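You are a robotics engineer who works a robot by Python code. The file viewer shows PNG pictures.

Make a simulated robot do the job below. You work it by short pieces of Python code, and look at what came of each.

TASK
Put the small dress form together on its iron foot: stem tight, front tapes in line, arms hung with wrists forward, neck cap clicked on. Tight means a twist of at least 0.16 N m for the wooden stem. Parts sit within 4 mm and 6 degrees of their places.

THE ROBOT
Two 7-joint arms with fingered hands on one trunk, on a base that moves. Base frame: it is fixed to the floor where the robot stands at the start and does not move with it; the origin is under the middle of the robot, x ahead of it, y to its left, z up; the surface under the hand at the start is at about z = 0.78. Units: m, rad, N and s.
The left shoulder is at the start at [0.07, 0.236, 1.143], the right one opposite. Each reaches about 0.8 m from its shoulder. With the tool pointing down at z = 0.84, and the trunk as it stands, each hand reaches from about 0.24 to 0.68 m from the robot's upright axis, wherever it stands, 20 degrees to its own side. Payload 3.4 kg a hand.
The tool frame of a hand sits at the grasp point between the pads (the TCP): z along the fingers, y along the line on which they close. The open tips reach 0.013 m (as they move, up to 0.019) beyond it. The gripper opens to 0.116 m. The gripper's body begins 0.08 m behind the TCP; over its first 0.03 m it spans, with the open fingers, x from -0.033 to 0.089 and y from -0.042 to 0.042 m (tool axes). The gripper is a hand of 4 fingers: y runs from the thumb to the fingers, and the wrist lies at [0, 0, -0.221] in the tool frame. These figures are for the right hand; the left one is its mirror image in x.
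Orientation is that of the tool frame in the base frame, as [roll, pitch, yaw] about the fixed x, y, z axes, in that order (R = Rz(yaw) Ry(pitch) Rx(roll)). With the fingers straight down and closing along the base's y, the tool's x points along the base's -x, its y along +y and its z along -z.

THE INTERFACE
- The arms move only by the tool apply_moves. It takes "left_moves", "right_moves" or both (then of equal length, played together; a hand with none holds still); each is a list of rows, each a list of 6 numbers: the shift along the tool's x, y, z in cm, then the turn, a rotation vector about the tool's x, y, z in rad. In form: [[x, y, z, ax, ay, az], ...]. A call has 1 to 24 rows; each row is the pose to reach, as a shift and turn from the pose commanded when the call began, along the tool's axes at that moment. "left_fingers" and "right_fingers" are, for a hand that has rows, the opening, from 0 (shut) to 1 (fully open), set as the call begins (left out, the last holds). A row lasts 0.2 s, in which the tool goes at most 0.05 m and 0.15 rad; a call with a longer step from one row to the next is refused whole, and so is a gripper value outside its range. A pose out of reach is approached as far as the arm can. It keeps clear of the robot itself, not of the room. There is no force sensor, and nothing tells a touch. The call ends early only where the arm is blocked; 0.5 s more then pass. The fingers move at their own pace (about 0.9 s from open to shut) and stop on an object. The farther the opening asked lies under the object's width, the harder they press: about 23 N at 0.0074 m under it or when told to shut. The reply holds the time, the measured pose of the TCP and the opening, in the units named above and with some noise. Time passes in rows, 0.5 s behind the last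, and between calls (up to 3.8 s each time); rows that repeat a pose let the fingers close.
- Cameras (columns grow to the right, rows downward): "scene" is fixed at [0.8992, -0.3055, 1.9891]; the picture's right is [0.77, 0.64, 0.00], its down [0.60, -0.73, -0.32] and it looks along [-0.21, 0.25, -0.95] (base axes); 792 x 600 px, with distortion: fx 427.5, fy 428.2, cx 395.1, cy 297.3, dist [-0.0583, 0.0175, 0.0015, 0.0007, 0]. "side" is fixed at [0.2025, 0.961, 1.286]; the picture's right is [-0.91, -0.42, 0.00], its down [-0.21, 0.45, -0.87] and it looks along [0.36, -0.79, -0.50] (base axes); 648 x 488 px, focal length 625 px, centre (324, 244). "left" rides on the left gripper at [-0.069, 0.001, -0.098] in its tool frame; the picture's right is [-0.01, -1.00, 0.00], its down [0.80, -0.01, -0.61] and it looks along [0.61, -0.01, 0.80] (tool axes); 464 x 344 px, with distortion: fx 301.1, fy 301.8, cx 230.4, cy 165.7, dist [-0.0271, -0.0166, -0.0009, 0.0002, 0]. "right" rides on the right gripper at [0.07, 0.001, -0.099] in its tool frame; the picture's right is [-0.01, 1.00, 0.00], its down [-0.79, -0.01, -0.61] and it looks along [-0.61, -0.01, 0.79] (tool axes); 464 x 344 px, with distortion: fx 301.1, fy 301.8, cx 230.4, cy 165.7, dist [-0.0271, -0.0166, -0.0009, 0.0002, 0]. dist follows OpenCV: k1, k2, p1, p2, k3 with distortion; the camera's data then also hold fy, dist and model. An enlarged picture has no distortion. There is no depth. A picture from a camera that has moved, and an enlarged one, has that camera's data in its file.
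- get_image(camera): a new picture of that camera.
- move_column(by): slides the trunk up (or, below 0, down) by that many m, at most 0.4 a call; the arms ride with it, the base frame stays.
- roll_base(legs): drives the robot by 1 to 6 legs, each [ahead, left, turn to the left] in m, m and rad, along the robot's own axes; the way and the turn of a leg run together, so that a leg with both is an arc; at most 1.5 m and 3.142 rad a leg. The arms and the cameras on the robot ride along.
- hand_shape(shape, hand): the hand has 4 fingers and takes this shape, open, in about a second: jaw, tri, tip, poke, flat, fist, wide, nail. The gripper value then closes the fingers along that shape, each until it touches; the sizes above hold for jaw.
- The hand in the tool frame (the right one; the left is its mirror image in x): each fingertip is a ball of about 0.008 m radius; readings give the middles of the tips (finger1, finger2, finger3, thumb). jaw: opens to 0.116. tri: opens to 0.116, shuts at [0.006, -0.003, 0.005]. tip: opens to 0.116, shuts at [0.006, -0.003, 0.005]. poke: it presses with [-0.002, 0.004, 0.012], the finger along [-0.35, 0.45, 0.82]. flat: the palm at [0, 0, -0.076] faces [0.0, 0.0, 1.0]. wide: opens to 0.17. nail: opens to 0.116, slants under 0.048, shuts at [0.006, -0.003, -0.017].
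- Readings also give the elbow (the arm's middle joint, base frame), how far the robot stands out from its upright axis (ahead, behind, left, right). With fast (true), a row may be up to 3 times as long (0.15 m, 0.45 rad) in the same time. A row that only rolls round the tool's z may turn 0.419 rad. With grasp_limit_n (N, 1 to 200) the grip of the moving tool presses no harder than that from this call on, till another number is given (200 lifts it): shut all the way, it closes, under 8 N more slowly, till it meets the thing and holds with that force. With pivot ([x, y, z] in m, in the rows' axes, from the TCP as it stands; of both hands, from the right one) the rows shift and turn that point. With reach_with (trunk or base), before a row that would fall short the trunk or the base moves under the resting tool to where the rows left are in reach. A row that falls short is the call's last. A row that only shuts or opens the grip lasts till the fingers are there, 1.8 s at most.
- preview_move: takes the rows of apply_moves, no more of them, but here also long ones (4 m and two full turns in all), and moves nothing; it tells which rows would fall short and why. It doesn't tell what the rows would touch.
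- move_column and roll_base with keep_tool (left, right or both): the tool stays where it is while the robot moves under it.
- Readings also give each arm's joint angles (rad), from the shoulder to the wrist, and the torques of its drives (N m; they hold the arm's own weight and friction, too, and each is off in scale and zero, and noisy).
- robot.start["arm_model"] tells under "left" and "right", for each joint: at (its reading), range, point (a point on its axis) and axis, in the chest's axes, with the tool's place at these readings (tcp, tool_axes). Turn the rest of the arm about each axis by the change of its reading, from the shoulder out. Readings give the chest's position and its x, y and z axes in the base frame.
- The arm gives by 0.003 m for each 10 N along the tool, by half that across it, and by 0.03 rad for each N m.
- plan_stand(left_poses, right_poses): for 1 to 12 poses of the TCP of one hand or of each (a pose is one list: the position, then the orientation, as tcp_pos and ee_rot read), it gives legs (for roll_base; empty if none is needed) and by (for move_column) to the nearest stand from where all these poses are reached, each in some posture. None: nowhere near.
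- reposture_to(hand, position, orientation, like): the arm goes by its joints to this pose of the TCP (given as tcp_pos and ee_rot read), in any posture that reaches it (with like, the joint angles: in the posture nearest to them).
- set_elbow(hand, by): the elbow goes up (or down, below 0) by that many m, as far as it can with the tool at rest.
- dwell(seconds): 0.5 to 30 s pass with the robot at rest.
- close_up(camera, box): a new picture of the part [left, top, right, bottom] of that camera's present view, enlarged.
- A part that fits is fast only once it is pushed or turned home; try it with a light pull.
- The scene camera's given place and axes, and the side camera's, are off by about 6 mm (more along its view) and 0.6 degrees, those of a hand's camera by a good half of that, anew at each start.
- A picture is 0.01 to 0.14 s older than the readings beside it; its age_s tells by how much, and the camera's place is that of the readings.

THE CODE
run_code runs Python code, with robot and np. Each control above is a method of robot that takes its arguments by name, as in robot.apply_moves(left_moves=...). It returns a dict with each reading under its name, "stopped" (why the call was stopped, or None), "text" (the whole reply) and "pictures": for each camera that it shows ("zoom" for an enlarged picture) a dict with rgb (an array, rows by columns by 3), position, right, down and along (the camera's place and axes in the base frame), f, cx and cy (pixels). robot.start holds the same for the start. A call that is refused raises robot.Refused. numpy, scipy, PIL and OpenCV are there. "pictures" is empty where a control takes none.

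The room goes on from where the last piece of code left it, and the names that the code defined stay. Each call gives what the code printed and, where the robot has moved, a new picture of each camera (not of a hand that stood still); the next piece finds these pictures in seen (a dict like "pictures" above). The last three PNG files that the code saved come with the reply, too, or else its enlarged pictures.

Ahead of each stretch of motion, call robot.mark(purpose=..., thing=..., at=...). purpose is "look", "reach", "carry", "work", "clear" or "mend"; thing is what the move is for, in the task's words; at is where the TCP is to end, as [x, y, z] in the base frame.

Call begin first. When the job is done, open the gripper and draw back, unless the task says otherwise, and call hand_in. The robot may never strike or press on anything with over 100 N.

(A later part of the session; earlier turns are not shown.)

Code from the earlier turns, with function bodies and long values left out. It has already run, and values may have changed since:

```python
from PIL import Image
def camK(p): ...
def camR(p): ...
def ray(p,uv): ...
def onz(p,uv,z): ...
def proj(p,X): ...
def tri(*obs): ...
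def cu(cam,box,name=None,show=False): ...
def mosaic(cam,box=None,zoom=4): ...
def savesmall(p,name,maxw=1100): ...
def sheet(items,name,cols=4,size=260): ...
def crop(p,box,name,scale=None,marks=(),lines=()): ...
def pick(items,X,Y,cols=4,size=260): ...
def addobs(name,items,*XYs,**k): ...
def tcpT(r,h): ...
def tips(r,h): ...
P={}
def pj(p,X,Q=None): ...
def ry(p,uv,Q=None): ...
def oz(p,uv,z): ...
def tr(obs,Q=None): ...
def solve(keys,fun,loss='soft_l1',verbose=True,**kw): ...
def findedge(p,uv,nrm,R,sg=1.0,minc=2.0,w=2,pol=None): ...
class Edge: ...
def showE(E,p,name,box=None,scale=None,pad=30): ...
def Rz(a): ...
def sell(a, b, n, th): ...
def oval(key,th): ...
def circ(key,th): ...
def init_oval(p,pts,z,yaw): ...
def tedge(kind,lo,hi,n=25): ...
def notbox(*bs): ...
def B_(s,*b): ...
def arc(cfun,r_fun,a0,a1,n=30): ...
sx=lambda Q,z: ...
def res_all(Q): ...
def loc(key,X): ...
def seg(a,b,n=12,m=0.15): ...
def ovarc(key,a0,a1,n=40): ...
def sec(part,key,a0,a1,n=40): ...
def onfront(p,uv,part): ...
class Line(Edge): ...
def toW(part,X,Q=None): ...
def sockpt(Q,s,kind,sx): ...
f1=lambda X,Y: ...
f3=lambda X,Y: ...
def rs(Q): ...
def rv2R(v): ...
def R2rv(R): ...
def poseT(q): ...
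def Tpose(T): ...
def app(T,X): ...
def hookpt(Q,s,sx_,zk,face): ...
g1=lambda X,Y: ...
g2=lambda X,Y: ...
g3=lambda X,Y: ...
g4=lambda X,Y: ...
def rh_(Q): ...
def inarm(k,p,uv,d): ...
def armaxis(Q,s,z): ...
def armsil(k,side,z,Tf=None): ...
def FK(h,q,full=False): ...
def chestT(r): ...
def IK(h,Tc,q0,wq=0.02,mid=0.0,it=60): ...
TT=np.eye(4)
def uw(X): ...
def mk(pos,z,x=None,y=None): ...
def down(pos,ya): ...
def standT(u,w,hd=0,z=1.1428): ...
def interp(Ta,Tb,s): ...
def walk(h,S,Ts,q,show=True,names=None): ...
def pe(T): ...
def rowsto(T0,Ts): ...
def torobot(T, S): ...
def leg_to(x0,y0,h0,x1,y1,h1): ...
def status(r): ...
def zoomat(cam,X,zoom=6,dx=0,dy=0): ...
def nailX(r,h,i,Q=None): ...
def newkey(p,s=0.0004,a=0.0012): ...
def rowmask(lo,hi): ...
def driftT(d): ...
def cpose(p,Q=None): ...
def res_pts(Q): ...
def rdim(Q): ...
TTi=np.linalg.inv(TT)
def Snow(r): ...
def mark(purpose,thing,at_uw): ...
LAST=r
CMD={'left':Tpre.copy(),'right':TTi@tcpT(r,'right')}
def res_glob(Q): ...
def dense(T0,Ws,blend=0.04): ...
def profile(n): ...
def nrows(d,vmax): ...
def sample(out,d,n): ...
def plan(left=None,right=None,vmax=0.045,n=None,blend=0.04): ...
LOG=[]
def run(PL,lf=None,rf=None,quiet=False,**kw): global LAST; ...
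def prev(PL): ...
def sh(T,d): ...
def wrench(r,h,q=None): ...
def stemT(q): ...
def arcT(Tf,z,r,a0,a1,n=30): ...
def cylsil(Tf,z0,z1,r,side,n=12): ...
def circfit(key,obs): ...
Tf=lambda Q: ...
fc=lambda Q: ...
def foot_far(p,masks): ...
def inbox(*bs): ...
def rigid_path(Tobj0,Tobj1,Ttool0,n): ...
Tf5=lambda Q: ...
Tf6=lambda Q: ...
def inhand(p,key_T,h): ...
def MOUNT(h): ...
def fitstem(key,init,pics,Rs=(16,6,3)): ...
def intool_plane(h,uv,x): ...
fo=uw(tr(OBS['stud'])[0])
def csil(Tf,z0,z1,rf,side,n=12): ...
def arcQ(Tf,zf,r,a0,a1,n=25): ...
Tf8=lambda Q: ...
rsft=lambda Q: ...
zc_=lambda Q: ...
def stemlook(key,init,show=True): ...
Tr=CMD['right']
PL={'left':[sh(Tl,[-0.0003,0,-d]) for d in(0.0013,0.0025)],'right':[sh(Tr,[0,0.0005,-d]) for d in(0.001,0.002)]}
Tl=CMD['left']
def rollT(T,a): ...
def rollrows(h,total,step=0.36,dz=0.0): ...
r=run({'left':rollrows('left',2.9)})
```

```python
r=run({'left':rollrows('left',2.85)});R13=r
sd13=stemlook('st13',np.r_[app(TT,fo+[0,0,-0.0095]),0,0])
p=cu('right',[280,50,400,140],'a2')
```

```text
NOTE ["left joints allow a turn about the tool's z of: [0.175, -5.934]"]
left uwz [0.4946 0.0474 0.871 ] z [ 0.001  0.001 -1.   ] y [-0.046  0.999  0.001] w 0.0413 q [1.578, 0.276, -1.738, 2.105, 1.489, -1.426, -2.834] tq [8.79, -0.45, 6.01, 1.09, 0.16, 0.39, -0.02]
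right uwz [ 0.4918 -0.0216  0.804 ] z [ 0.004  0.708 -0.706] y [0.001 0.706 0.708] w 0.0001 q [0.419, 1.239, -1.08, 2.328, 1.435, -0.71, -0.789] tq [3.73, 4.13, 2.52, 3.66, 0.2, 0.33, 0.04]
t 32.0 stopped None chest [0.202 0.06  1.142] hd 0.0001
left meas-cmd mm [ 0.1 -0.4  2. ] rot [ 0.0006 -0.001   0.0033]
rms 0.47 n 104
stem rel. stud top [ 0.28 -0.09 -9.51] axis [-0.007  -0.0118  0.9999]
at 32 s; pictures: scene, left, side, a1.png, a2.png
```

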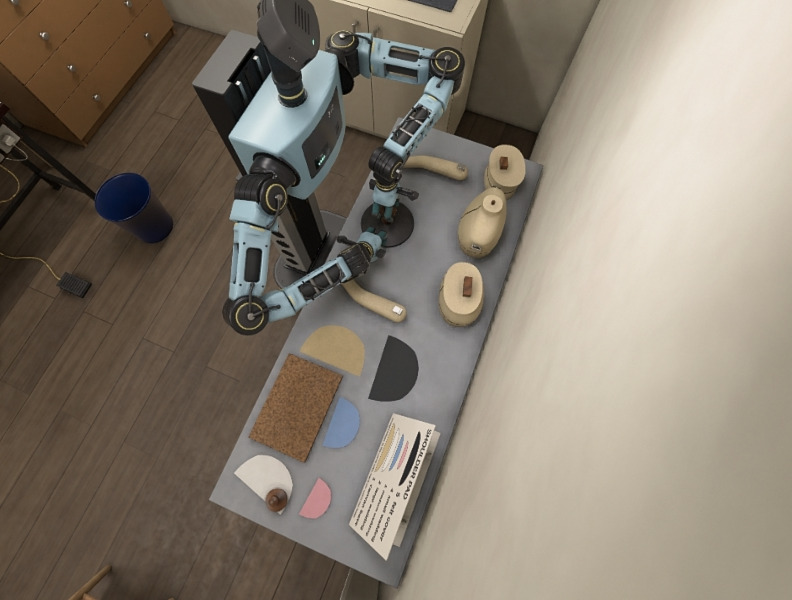

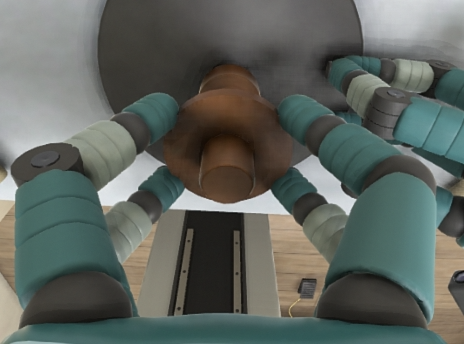

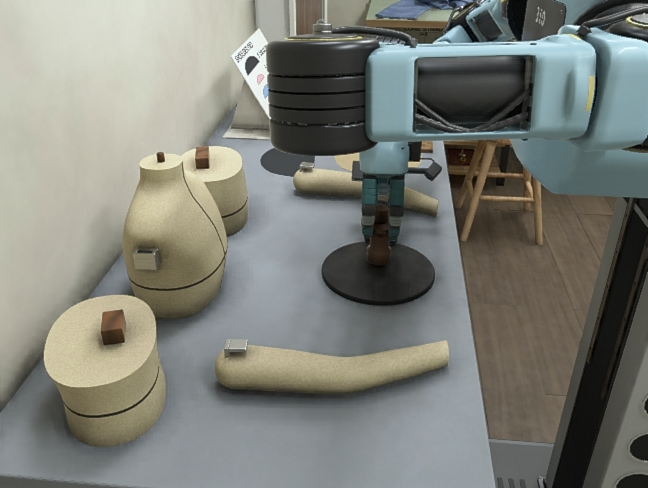

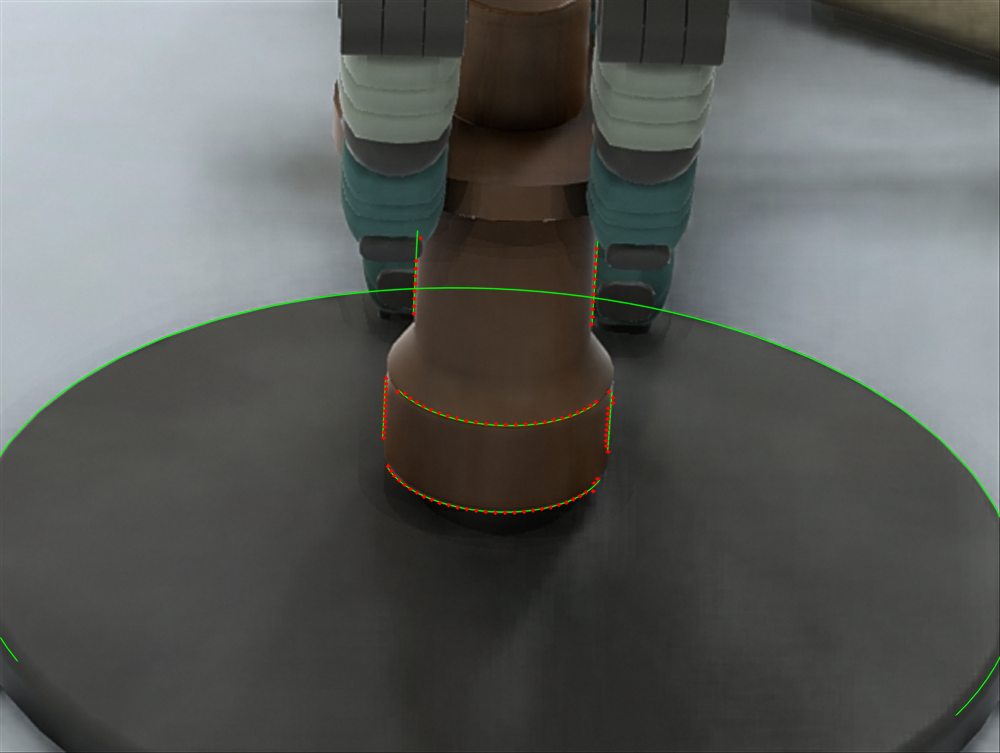

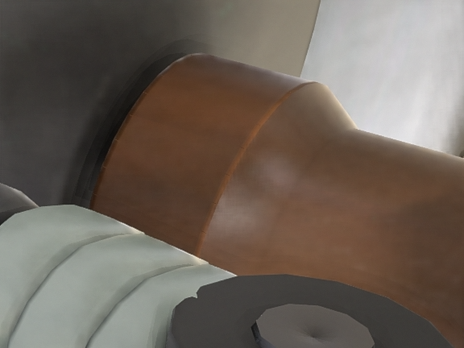

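```python
def roll(h,total,step=0.41,dz=0.0,fing=None,quiet=False,**kw):
    global LAST
    n=1
    while np.diff(np.r_[0,profile(n)]).max()*abs(total)>step: n+=1
    rows=[[0.,0.,float(100*dz*s),0.,0.,float(total*s)] for s in profile(n)]
    args={h+'_moves':rows}
    if fing is not None: args[h+'_fingers']=fing
    r=robot.apply_moves(**args,**kw);LAST=r;LOG.append({k:v for k,v in r.items() if k!='pictures'})
    CMD[h]=rollT(sh(CMD[h],CMD[h][:3,2]*dz),total)
    if not quiet or r['stopped']:
        status(r);Tm=TTi@tcpT(r,h);print(h,'meas-cmd mm',np.round(1000*(Tm[:3,3]-CMD[h][:3,3]),1),'rot',np.round(R2rv(Tm[:3,:3]@CMD[h][:3,:3].T),4))
        print([l for l in r['text'].split('\n') if 'allow' in l or 'short' in l])
    return r
r=run({'left':[CMD['left']]},lf=0.51,quiet=True);print(r['left_width'])
assert r['left_width']>0.055
r=roll('left',-5.75)
assert not r['stopped']
sd14=stemlook('st14',np.r_[app(TT,fo+[0,0,-0.0095]),0,0])
```

```text
NOTE ["left joints allow a turn about the tool's z of: [0.175, -5.934]"]
0.0601
left uwz [0.4943 0.0493 0.8699] z [-0.002  0.002 -1.   ] y [0.472 0.882 0.001] w 0.0599 q [1.304, 0.302, -1.536, 2.107, 1.33, -1.658, 2.866] tq [9.07, -0.41, 5.69, 1.56, -0.11, 0.0, -0.02]
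right uwz [ 0.4917 -0.0215  0.804 ] z [ 0.004  0.708 -0.706] y [0.001 0.706 0.708] w 0.0001 q [0.419, 1.237, -1.082, 2.327, 1.435, -0.71, -0.791] tq [3.71, 3.81, 2.4, 3.36, 0.23, 0.18, 0.02]
t 38.1 stopped None chest [0.202 0.06  1.142] hd 0.0001
left meas-cmd mm [-0.2  1.5  0.9] rot [ 0.0019  0.0024 -0.0007]
["left joints allow a turn about the tool's z of: [5.76, -0.175]"]
rms 0.37 n 108
stem rel. stud top [ 0.19 -0.07 -9.45] axis [-0.0028 -0.0069  1.    ]
at 38 s; pictures: scene, left, side, a1.png
```

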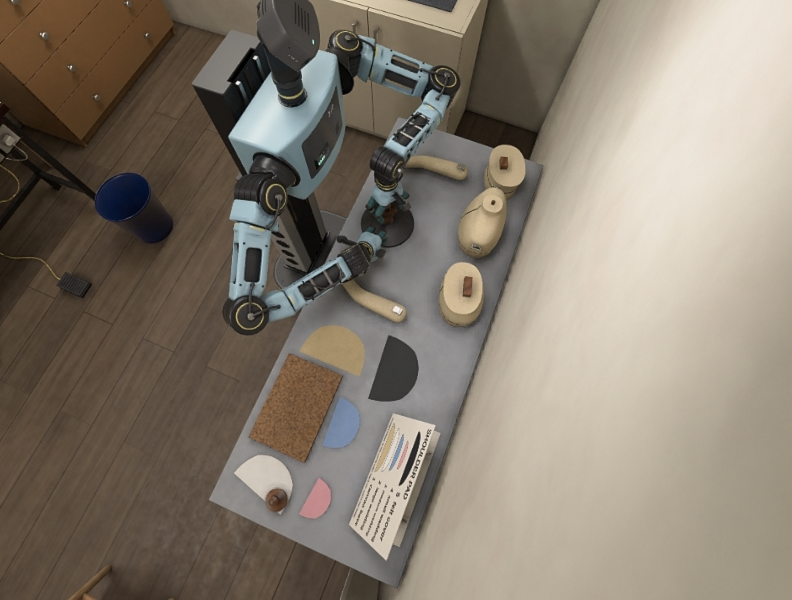

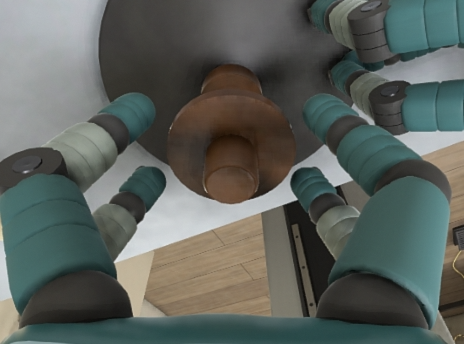

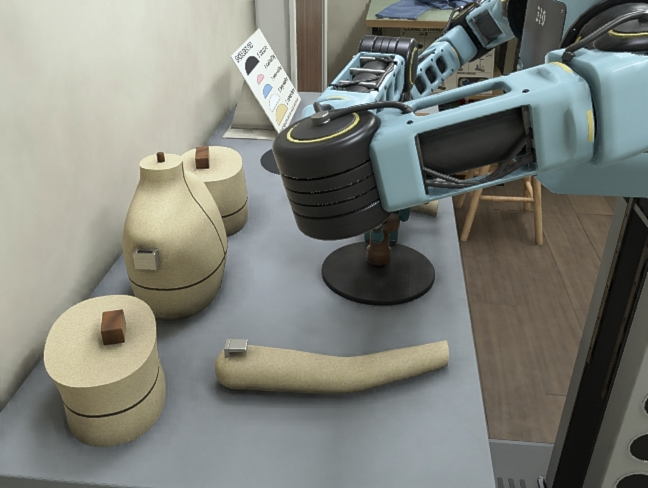

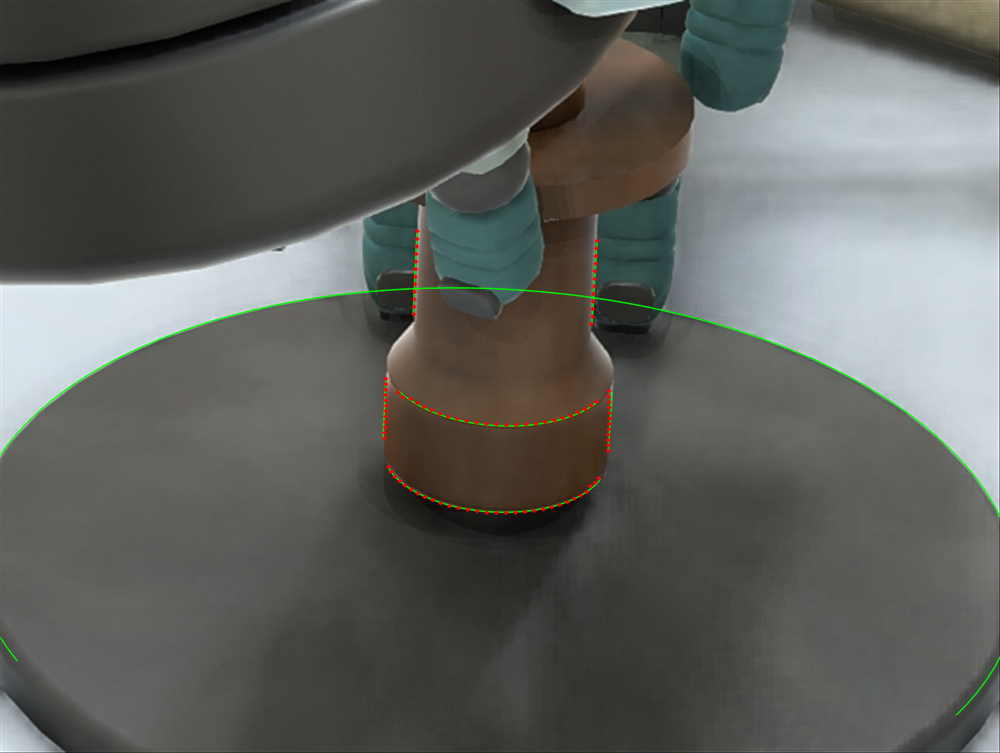

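```python
r=run({'left':[CMD['left']]},lf=0.335,quiet=True);print(r['left_width'],r['left_joint torques'])
try:
    r=roll('left',2.9,step=0.36,dz=0.0007)
except robot.Refused as e:
    print('refused',e);r=roll('left',2.9,step=0.36)
sd15=stemlook('st15',np.r_[app(TT,fo+[0,0,-0.0102]),0,0])
```

```text
NOTE ["left joints allow a turn about the tool's z of: [5.76, -0.175]"]
0.0418 [9.83, -0.93, 5.84, 1.09, -0.07, -0.31, 0.0]
left uwz [0.495  0.0471 0.8674] z [ 0.004 -0.003 -1.   ] y [-0.25  -0.968  0.002] w 0.0421 q [1.48, 0.29, -1.67, 2.107, 1.424, -1.506, 0.0] tq [8.55, -0.2, 4.27, 1.37, 0.61, -0.3, -0.1]
right uwz [ 0.4918 -0.0214  0.804 ] z [ 0.004  0.708 -0.706] y [0.001 0.706 0.708] w 0.0001 q [0.419, 1.237, -1.082, 2.328, 1.435, -0.71, -0.789] tq [3.76, 4.45, 2.48, 3.22, 0.11, 0.15, 0.03]
t 42.4 stopped None chest [0.202 0.06  1.142] hd 0.0001
left meas-cmd mm [ 0.5 -0.8 -0.9] rot [-0.0028 -0.0044 -0.0037]
["left joints allow a turn about the tool's z of: [2.967, -3.142]"]
rms 0.52 n 106
stem rel. stud top [  0.23  -0.08 -10.2 ] axis [-0.0055 -0.01    0.9999]
at 42 s; pictures: scene, left, side, a1.png
```

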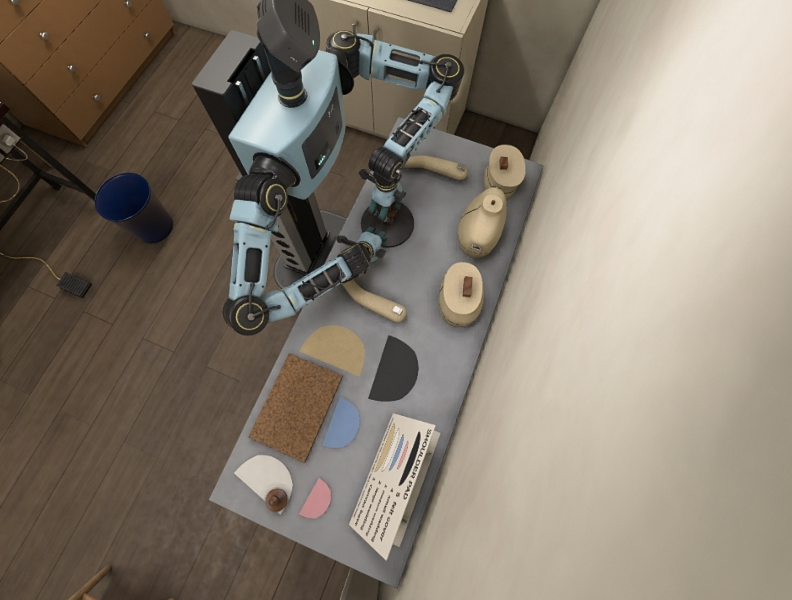

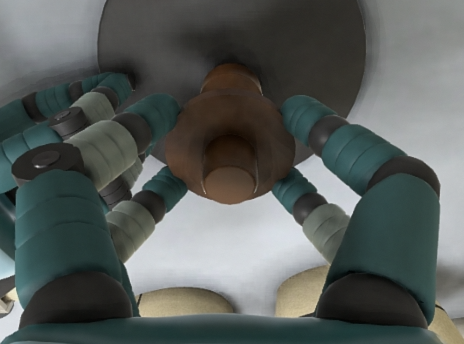

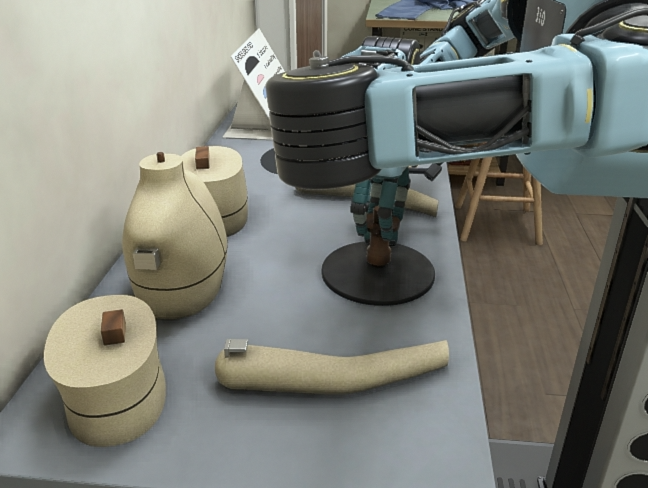

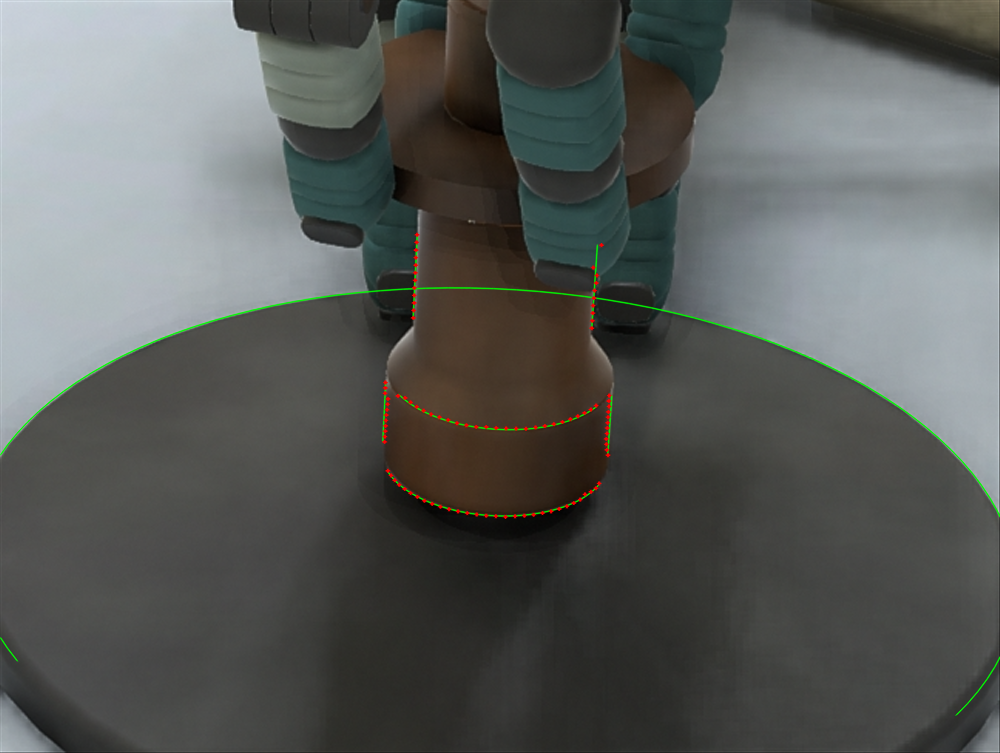

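```python
r=roll('left',2.85,step=0.36,dz=0.0005)
sd16=stemlook('st16',np.r_[app(TT,fo+[0,0,-0.0109]),0,0])
p=cu('right',[280,50,400,140],'a2')
```

```text
left uwz [0.4939 0.0474 0.8681] z [-0.006  0.002 -1.   ] y [-0.039  0.999  0.003] w 0.0413 q [1.59, 0.274, -1.754, 2.098, 1.499, -1.408, -2.847] tq [10.31, 0.43, 6.36, -1.71, -1.05, 0.09, -0.11]
right uwz [ 0.4932 -0.0224  0.8042] z [ 0.005  0.708 -0.706] y [-0.     0.706  0.708] w 0.0001 q [0.419, 1.237, -1.082, 2.325, 1.436, -0.712, -0.792] tq [3.62, 4.21, 2.15, 3.72, 0.41, 0.06, 0.01]
t 45.2 stopped None chest [0.203 0.061 1.142] hd 0.0001
left meas-cmd mm [-0.6 -0.4  0.3] rot [ 0.0023  0.0061 -0.0038]
["left joints allow a turn about the tool's z of: [0.175, -5.934]"]
rms 0.38 n 103
stem rel. stud top [  0.26  -0.06 -10.83] axis [-0.0036 -0.0078  1.    ]
at 45 s; pictures: scene, left, side, a1.png, a2.png
```

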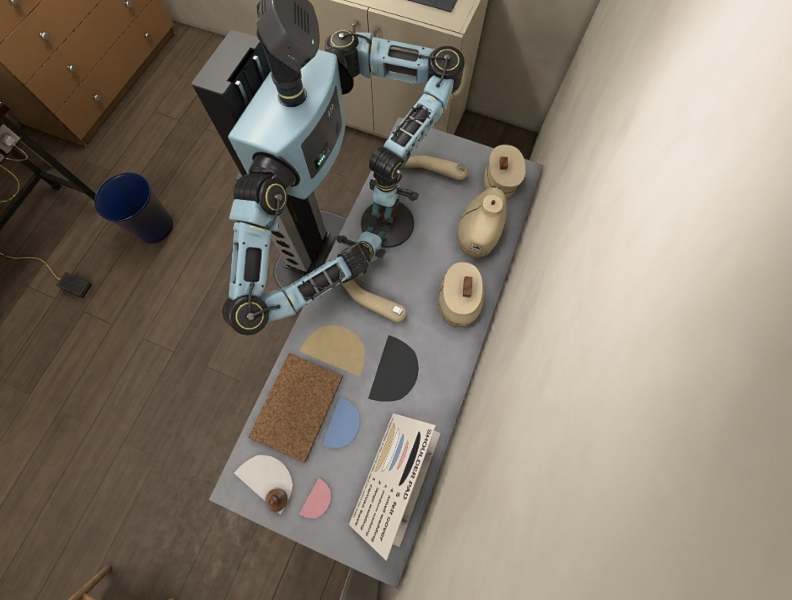

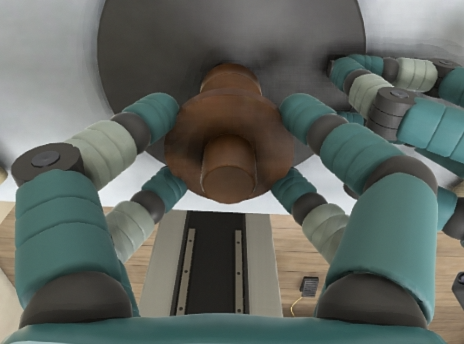

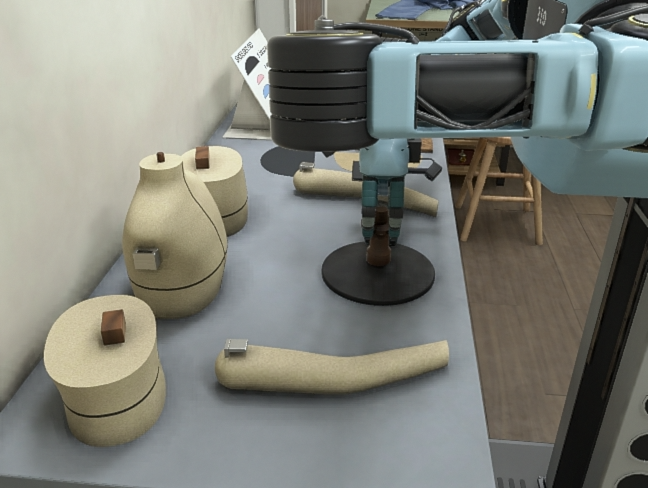

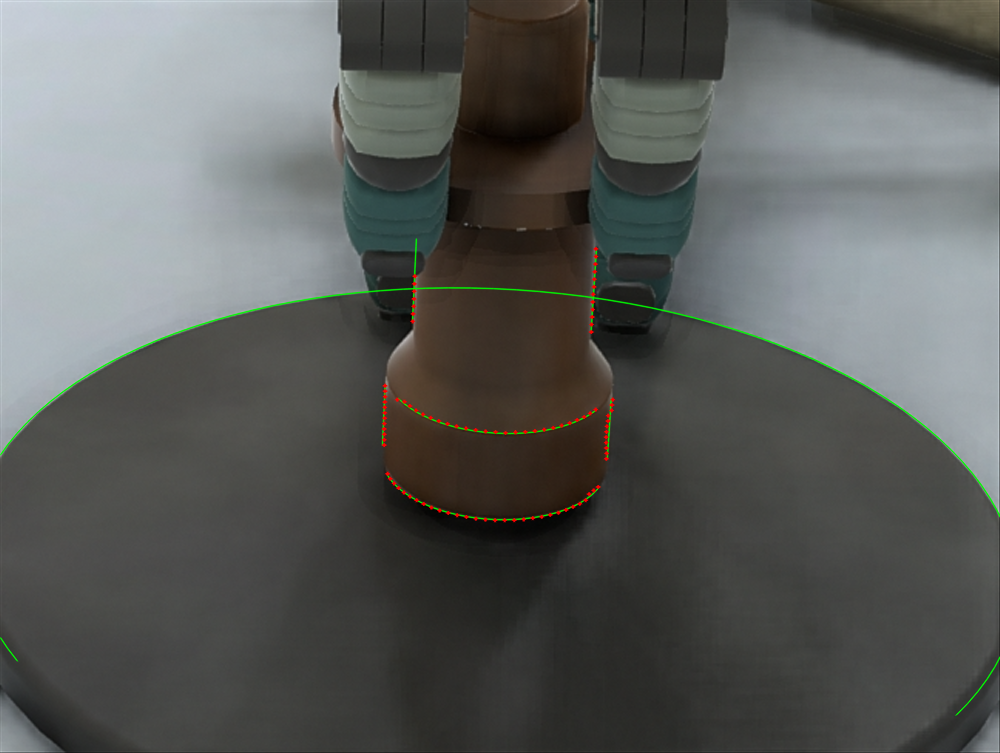

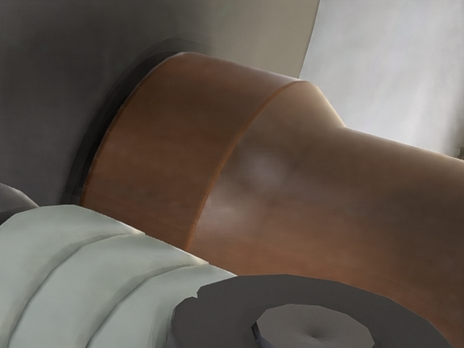

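```python
r=run({'left':[CMD['left']]},lf=0.51,quiet=True);assert r['left_width']>0.055
r=roll('left',-5.75,quiet=True);assert not r['stopped']
print('free',r['left_joint torques'])
r=run({'left':[sh(CMD['left'],[-0.0002,-0.0007,0])]},lf=0.335,quiet=True);print(r['left_width'],r['left_joint torques'])
lA=cu('left',[150,60,310,210]);
r=roll('left',1.9,step=0.36,dz=0.0004)
lB=cu('left',[150,60,310,210]);
Image.fromarray(np.hstack([lA['rgb'],lB['rgb']])).save('a2.png')
sd17=stemlook('st17',np.r_[app(TT,fo+[0,0,-0.0112]),0,0])
```

```text
NOTE ["left joints allow a turn about the tool's z of: [0.175, -5.934]"]
free [9.09, -1.27, 5.66, 1.62, -0.11, -0.1, 0.0]
NOTE ["left joints allow a turn about the tool's z of: [5.76, -0.175]"]
0.0418 [9.67, -1.56, 6.43, 1.86, -0.02, 0.36, -0.03]
left uwz [0.494  0.0471 0.8669] z [-0.002  0.003 -1.   ] y [ 0.68  -0.733 -0.004] w 0.0412 q [1.41, 0.286, -1.639, 2.094, 1.381, -1.555, 0.99] tq [10.7, -2.5, 8.06, 1.47, 0.05, 0.81, -0.11]
right uwz [ 0.4933 -0.0222  0.8042] z [ 0.002  0.707 -0.707] y [-0.002  0.707  0.707] w 0.0001 q [0.414, 1.234, -1.087, 2.318, 1.431, -0.705, -0.799] tq [3.77, 3.76, 2.42, 3.52, 0.22, 0.2, 0.01]
t 54.1 stopped None chest [0.205 0.061 1.144] hd 0.0001
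left meas-cmd mm [-0.3 -0.  -0.5] rot [ 0.0033  0.0017 -0.0027]
["left joints allow a turn about the tool's z of: [4.014, -2.094]"]
rms 0.42 n 105
stem rel. stud top [  0.14  -0.06 -11.33] axis [-0.003  -0.0097  0.9999]
at 54 s; pictures: scene, left, side, a2.png, a1.png
```

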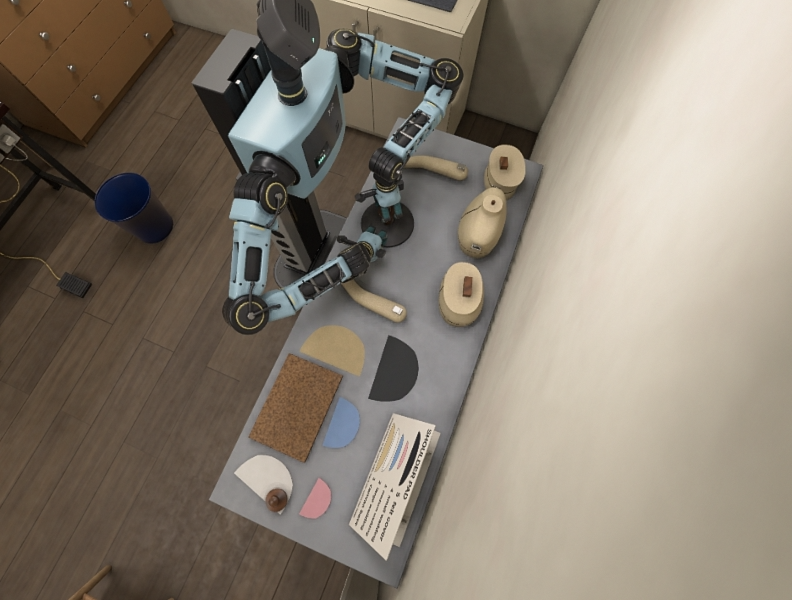

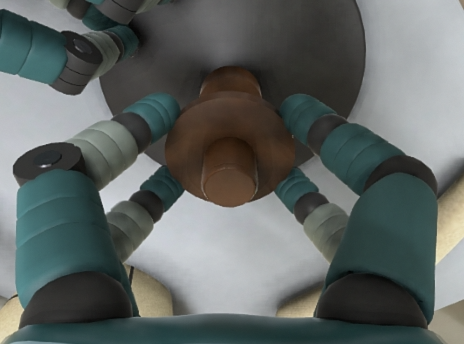

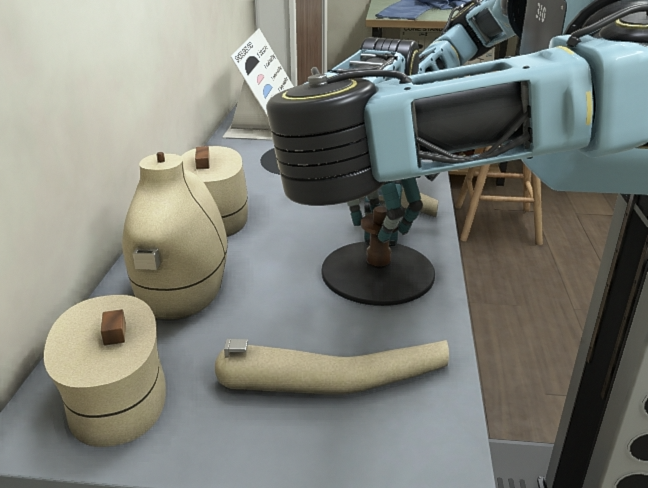

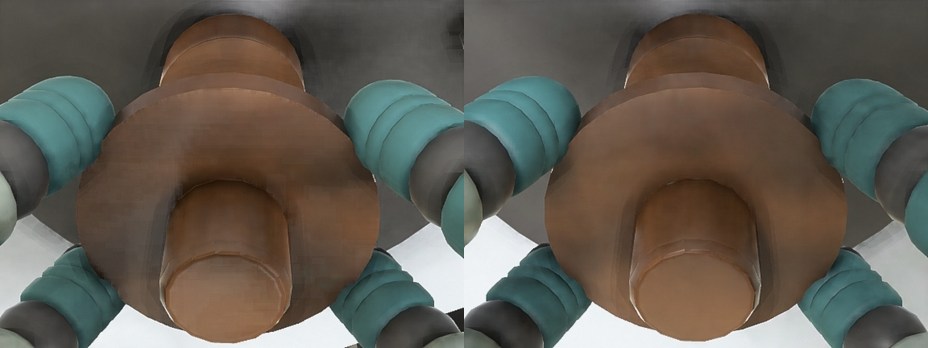

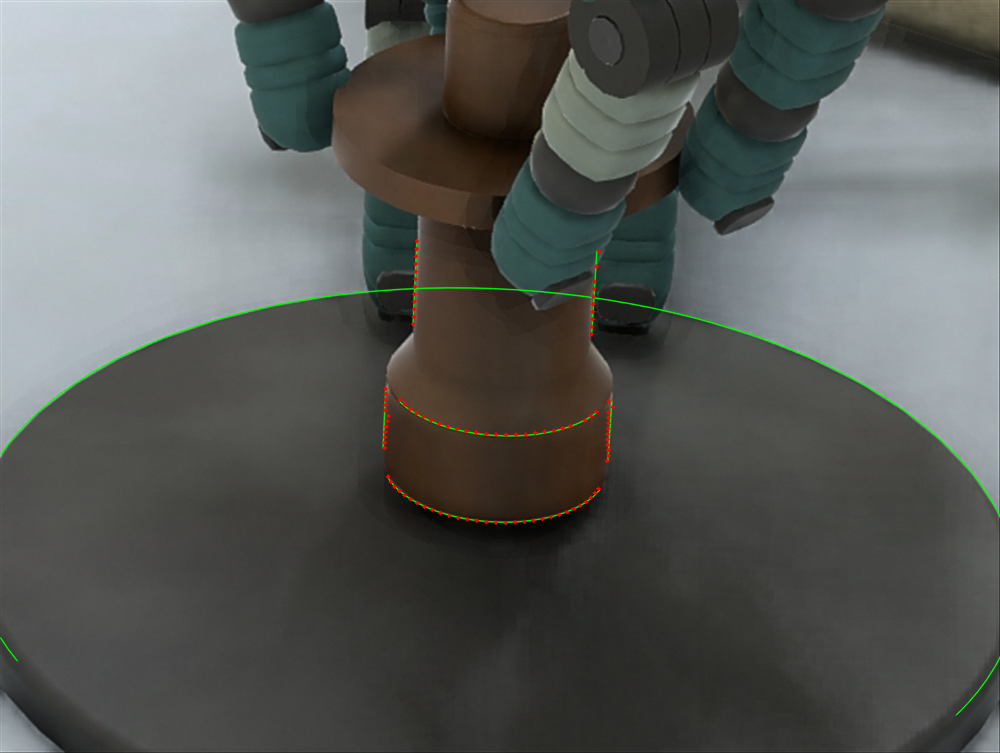

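```python
r=roll('left',1.95,step=0.36,dz=0.0001)
lC=cu('left',[150,60,310,210]);
sd18=stemlook('st18',np.r_[app(TT,fo+[0,0,-0.0117]),0,0],show=False)
dz_=uw(P['st18'][:3])[2]-uw(P['st17'][:3])[2];print(dz_)
if r['left_joint torques'][6]>-0.2 and dz_<-0.0003:
    r=roll('left',1.9,step=0.36,dz=0.0002)
    sd19=stemlook('st19',np.r_[app(TT,fo+[0,0,-0.0122]),0,0])
lD=cu('left',[150,60,310,210]);
Image.fromarray(np.hstack([lC['rgb'],lD['rgb']])).save('a2.png')
```

```text
left uwz [0.4937 0.0477 0.8663] z [-0.002  0.001 -1.   ] y [-0.931 -0.366  0.002] w 0.0412 q [1.515, 0.283, -1.707, 2.098, 1.45, -1.468, -0.946] tq [10.32, -0.4, 7.0, -0.1, -0.32, -0.14, -0.07]
right uwz [ 0.4933 -0.0223  0.8041] z [ 0.004  0.707 -0.708] y [0.    0.708 0.707] w 0.0001 q [0.419, 1.237, -1.082, 2.325, 1.435, -0.71, -0.792] tq [3.89, 4.05, 2.3, 3.31, 0.19, 0.08, 0.03]
t 56.4 stopped None chest [0.204 0.059 1.142] hd 0.0001
left meas-cmd mm [-0.6  0.6 -1. ] rot [0.0013 0.0022 0.0033]
["left joints allow a turn about the tool's z of: [1.92, -4.014]"]
rms 0.41 n 107
stem rel. stud top [  0.09  -0.02 -11.92] axis [-0.0006 -0.0167  0.9999]
-0.00058691831503066
left uwz [0.494  0.0488 0.8654] z [ 0.002 -0.001 -1.   ] y [-0.043  0.999 -0.001] w 0.0411 q [1.58, 0.274, -1.761, 2.103, 1.477, -1.403, -2.836] tq [9.86, -0.25, 7.16, 0.75, -0.01, 0.52, -0.12]
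right uwz [ 0.4933 -0.0222  0.8041] z [ 0.002  0.707 -0.707] y [0.    0.707 0.707] w 0.0001 q [0.415, 1.236, -1.086, 2.321, 1.433, -0.707, -0.796] tq [3.65, 4.37, 2.51, 3.52, 0.17, 0.16, 0.03]
t 58.5 stopped None chest [0.204 0.06  1.143] hd 0.0001
left meas-cmd mm [-0.3  1.6 -1.7] rot [-0.0005 -0.002   0.0003]
["left joints allow a turn about the tool's z of: [0.175, -5.934]"]
rms 0.42 n 101
stem rel. stud top [  0.05  -0.02 -12.24] axis [-0.0006 -0.0099  1.    ]
at 58 s; pictures: scene, left, side, a1.png, a2.png
```

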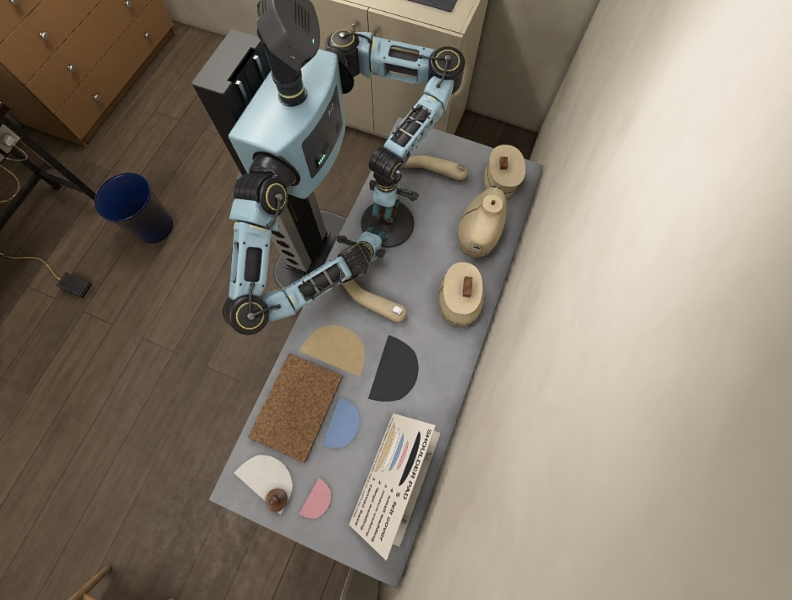

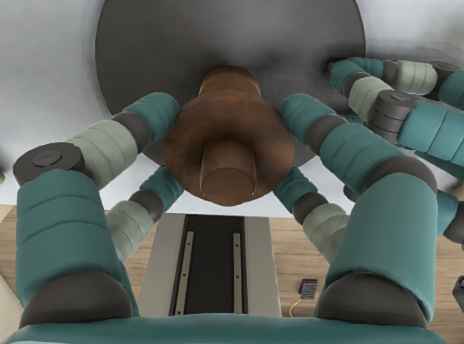

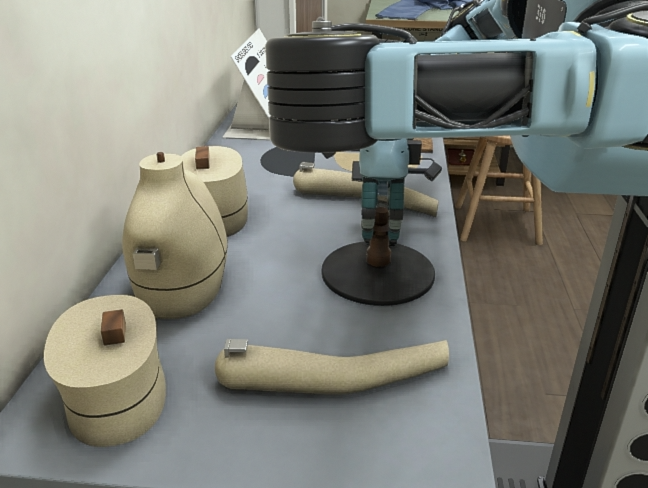

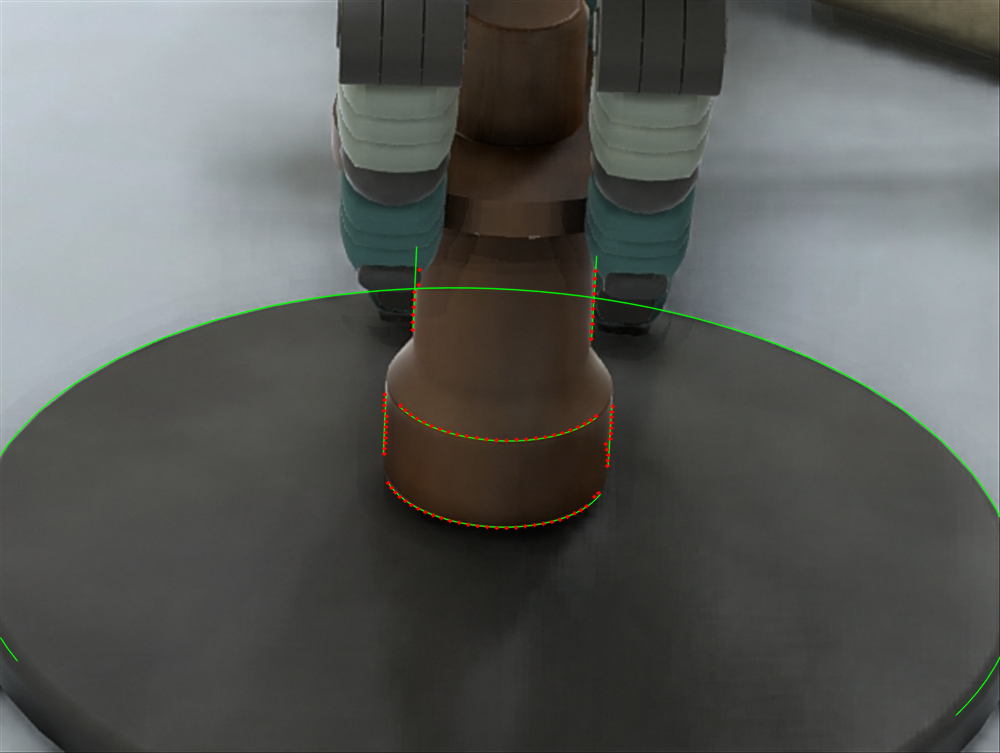

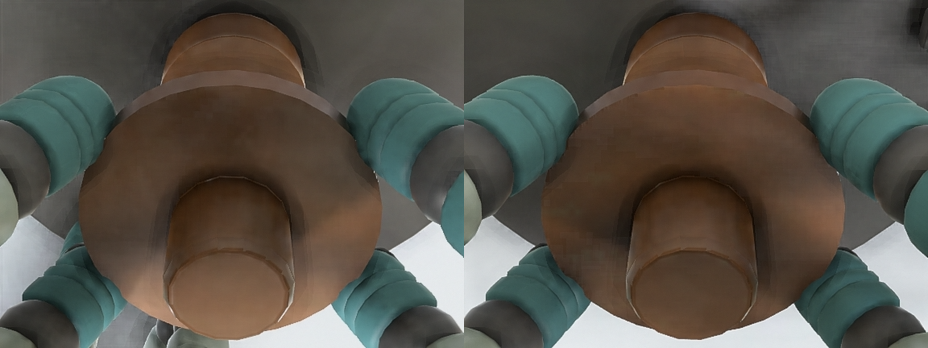

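```python
r=run({'left':[CMD['left']]},lf=0.51,quiet=True);assert r['left_width']>0.055
r=roll('left',-5.75,quiet=True);assert not r['stopped']
r=run({'left':[CMD['left']]},lf=0.335,quiet=True);print(r['left_width'],r['left_joint torques'])
zprev=uw(P['st19'][:3])[2];k=20;ims=[cu('left',[150,60,310,210])['rgb']];turned=0
for a_ in(1.95,1.9,1.9):
    r=roll('left',a_,step=0.36,dz=0.0004);turned+=a_
    sdx=stemlook(f'st{k}',np.r_[app(TT,fo)[:2],zprev-0.0004,0,0]);z_=P[f'st{k}'][2];k+=1
    ims.append(cu('left',[150,60,310,210])['rgb'])
    adv=zprev-z_;zprev=z_;print('advance mm',1000*adv)
    if r['stopped'] or r['left_joint torques'][6]<-0.19 or adv<0.00025: break
print('turned',turned)
Image.fromarray(np.hstack(ims[-2:])).save('a2.png')
```

```text
NOTE ["left joints allow a turn about the tool's z of: [0.175, -5.934]"]
NOTE ["left joints allow a turn about the tool's z of: [5.76, -0.175]"]
0.0407 [9.29, -2.25, 6.27, 2.08, 0.1, 0.62, -0.04]
left uwz [0.4947 0.0478 0.8662] z [ 0.002  0.004 -1.   ] y [ 0.64  -0.768 -0.002] w 0.0409 q [1.417, 0.288, -1.641, 2.094, 1.386, -1.55, 0.935] tq [10.14, -1.3, 6.62, 0.22, -0.46, 0.67, -0.09]
right uwz [ 0.4932 -0.0221  0.8041] z [ 0.002  0.707 -0.707] y [-0.001  0.707  0.707] w 0.0001 q [0.415, 1.234, -1.086, 2.318, 1.433, -0.707, -0.798] tq [3.84, 3.79, 2.2, 3.63, 0.34, 0.01, 0.02]
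t 67.5 stopped None chest [0.203 0.06  1.144] hd 0.0001
left meas-cmd mm [ 0.4  0.7 -0.5] rot [ 0.0038 -0.002  -0.0057]
["left joints allow a turn about the tool's z of: [3.84, -2.094]"]
rms 0.35 n 108
stem rel. stud top [  0.21  -0.04 -12.82] axis [-0.003  -0.0153  0.9999]
advance mm 0.5809152592246569
left uwz [0.4928 0.0478 0.8666] z [-0.001  0.005 -1.   ] y [-0.933 -0.359 -0.001] w 0.0409 q [1.522, 0.278, -1.716, 2.096, 1.452, -1.461, -0.949] tq [10.15, -1.4, 6.69, -0.03, -0.45, 0.68, -0.11]
right uwz [ 0.4933 -0.022   0.8041] z [ 0.002  0.707 -0.707] y [-0.001  0.707  0.707] w 0.0001 q [0.417, 1.236, -1.084, 2.323, 1.435, -0.709, -0.794] tq [3.76, 3.77, 2.36, 3.6, 0.28, 0.11, 0.02]
t 69.8 stopped None chest [0.203 0.06  1.142] hd 0.0001
left meas-cmd mm [-1.5  0.6  0.3] rot [ 0.0049  0.0013 -0.0047]
["left joints allow a turn about the tool's z of: [1.92, -4.014]"]
rms 0.51 n 106
stem rel. stud top [  0.28  -0.12 -13.27] axis [-0.0045 -0.0132  0.9999]
advance mm 0.44927935574357036
left uwz [0.4929 0.0477 0.8664] z [-0.003  0.003 -1.   ] y [-0.043  0.999  0.004] w 0.0407 q [1.58, 0.271, -1.752, 2.1, 1.487, -1.414, -2.838] tq [9.67, -0.36, 6.52, 1.37, 0.43, 0.36, -0.11]
right uwz [ 0.4933 -0.022   0.804 ] z [ 0.     0.707 -0.707] y [0.    0.707 0.707] w 0.0001 q [0.419, 1.237, -1.082, 2.327, 1.435, -0.71, -0.791] tq [3.96, 4.77, 2.68, 3.19, 0.06, 0.17, 0.03]
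t 72.1 stopped None chest [0.204 0.061 1.142] hd 0.0001
left meas-cmd mm [-1.4  0.5  0.5] rot [0.0035 0.0031 0.0003]
["left joints allow a turn about the tool's z of: [0.175, -5.934]"]
rms 0.44 n 103
stem rel. stud top [  0.05  -0.05 -13.54] axis [-0.0002 -0.0061  1.    ]
advance mm 0.2727699457092392
turned 5.75
at 72 s; pictures: scene, side, a1.png, a2.png
```

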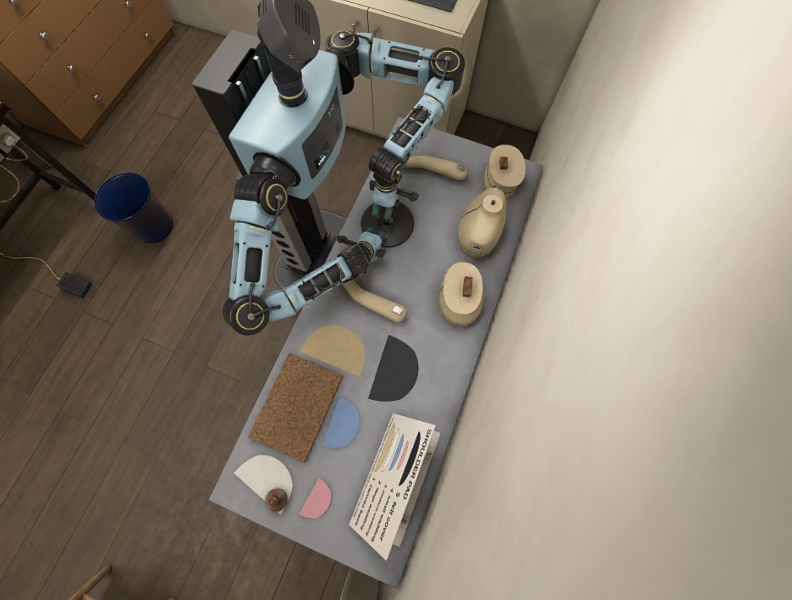

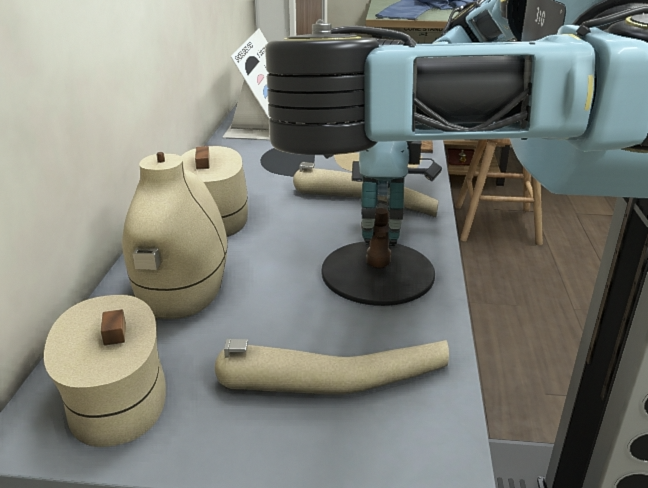

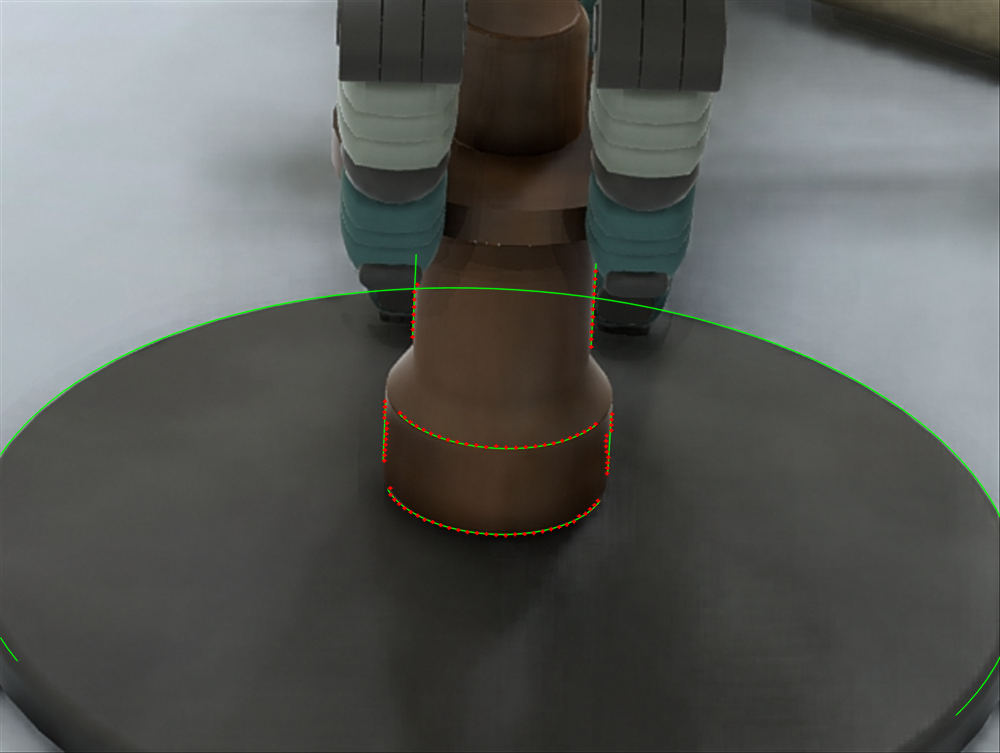

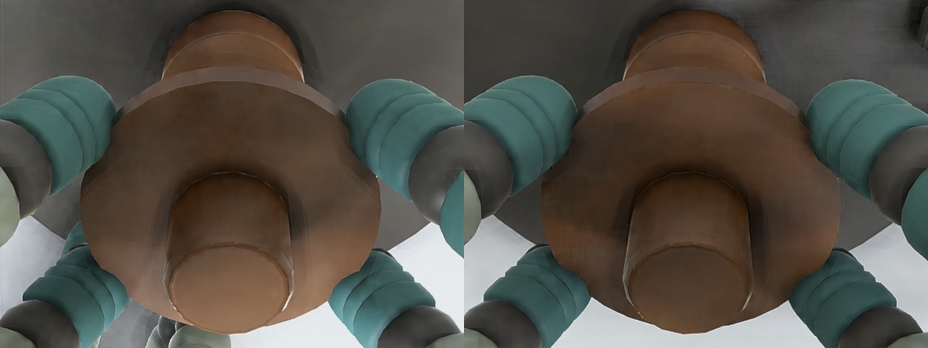

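```python
r=run({'left':[CMD['left']]},lf=0.51,quiet=True);assert r['left_width']>0.055
r=roll('left',-5.75,quiet=True);assert not r['stopped']
r=run({'left':[CMD['left']]},lf=0.325,quiet=True);print(r['left_width'],r['left_joint torques'])
zprev=P['st22'][2];k=23;ims=[cu('left',[150,60,310,210])['rgb']];turned=0;sides=[]
for a_ in(2.0,0.7,0.7):
    r=roll('left',a_,step=0.33,dz=0.0002*a_);turned+=a_
    sdx=stemlook(f'st{k}',np.r_[app(TT,fo)[:2],zprev-0.0002,0,0]);z_=P[f'st{k}'][2];k+=1;sides.append(sdx)
    ims.append(cu('left',[150,60,310,210])['rgb'])
    adv=zprev-z_;zprev=z_;print('advance mm',1000*adv)
    if r['stopped'] or r['left_joint torques'][6]<-0.19: break
print('turned',turned)
Image.fromarray(np.vstack([np.hstack((ims+ims[-1:]*3)[:2]),np.hstack((ims+ims[-1:]*3)[2:4])])).save('a2.png')
```

```text
NOTE ["left joints allow a turn about the tool's z of: [0.175, -5.934]"]
NOTE ["left joints allow a turn about the tool's z of: [5.76, -0.175]"]
0.0409 [9.7, -1.18, 6.65, 1.68, -0.17, 0.56, -0.09]
left uwz [0.4946 0.0475 0.865 ] z [-0.003  0.004 -1.   ] y [ 0.609 -0.793 -0.006] w 0.0409 q [1.419, 0.29, -1.653, 2.093, 1.386, -1.536, 0.895] tq [10.36, -0.3, 7.01, 0.79, -0.31, -0.12, -0.25]
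right uwz [ 0.4932 -0.0221  0.8041] z [ 0.002  0.707 -0.707] y [-0.     0.707  0.707] w 0.0001 q [0.414, 1.229, -1.089, 2.313, 1.431, -0.705, -0.801] tq [3.63, 4.29, 2.24, 3.3, 0.18, -0.09, 0.06]
t 81.4 stopped None chest [0.204 0.06  1.146] hd 0.0001
left meas-cmd mm [ 0.2  0.4 -0.5] rot [0.0044 0.0034 0.0043]
["left joints allow a turn about the tool's z of: [3.84, -2.094]"]
rms 0.51 n 107
stem rel. stud top [  0.12  -0.06 -13.6 ] axis [-0.0019  0.0059  1.    ]
advance mm 0.05689578564704867
turned 2.0
at 81 s; pictures: scene, left, side, a1.png, a2.png
```

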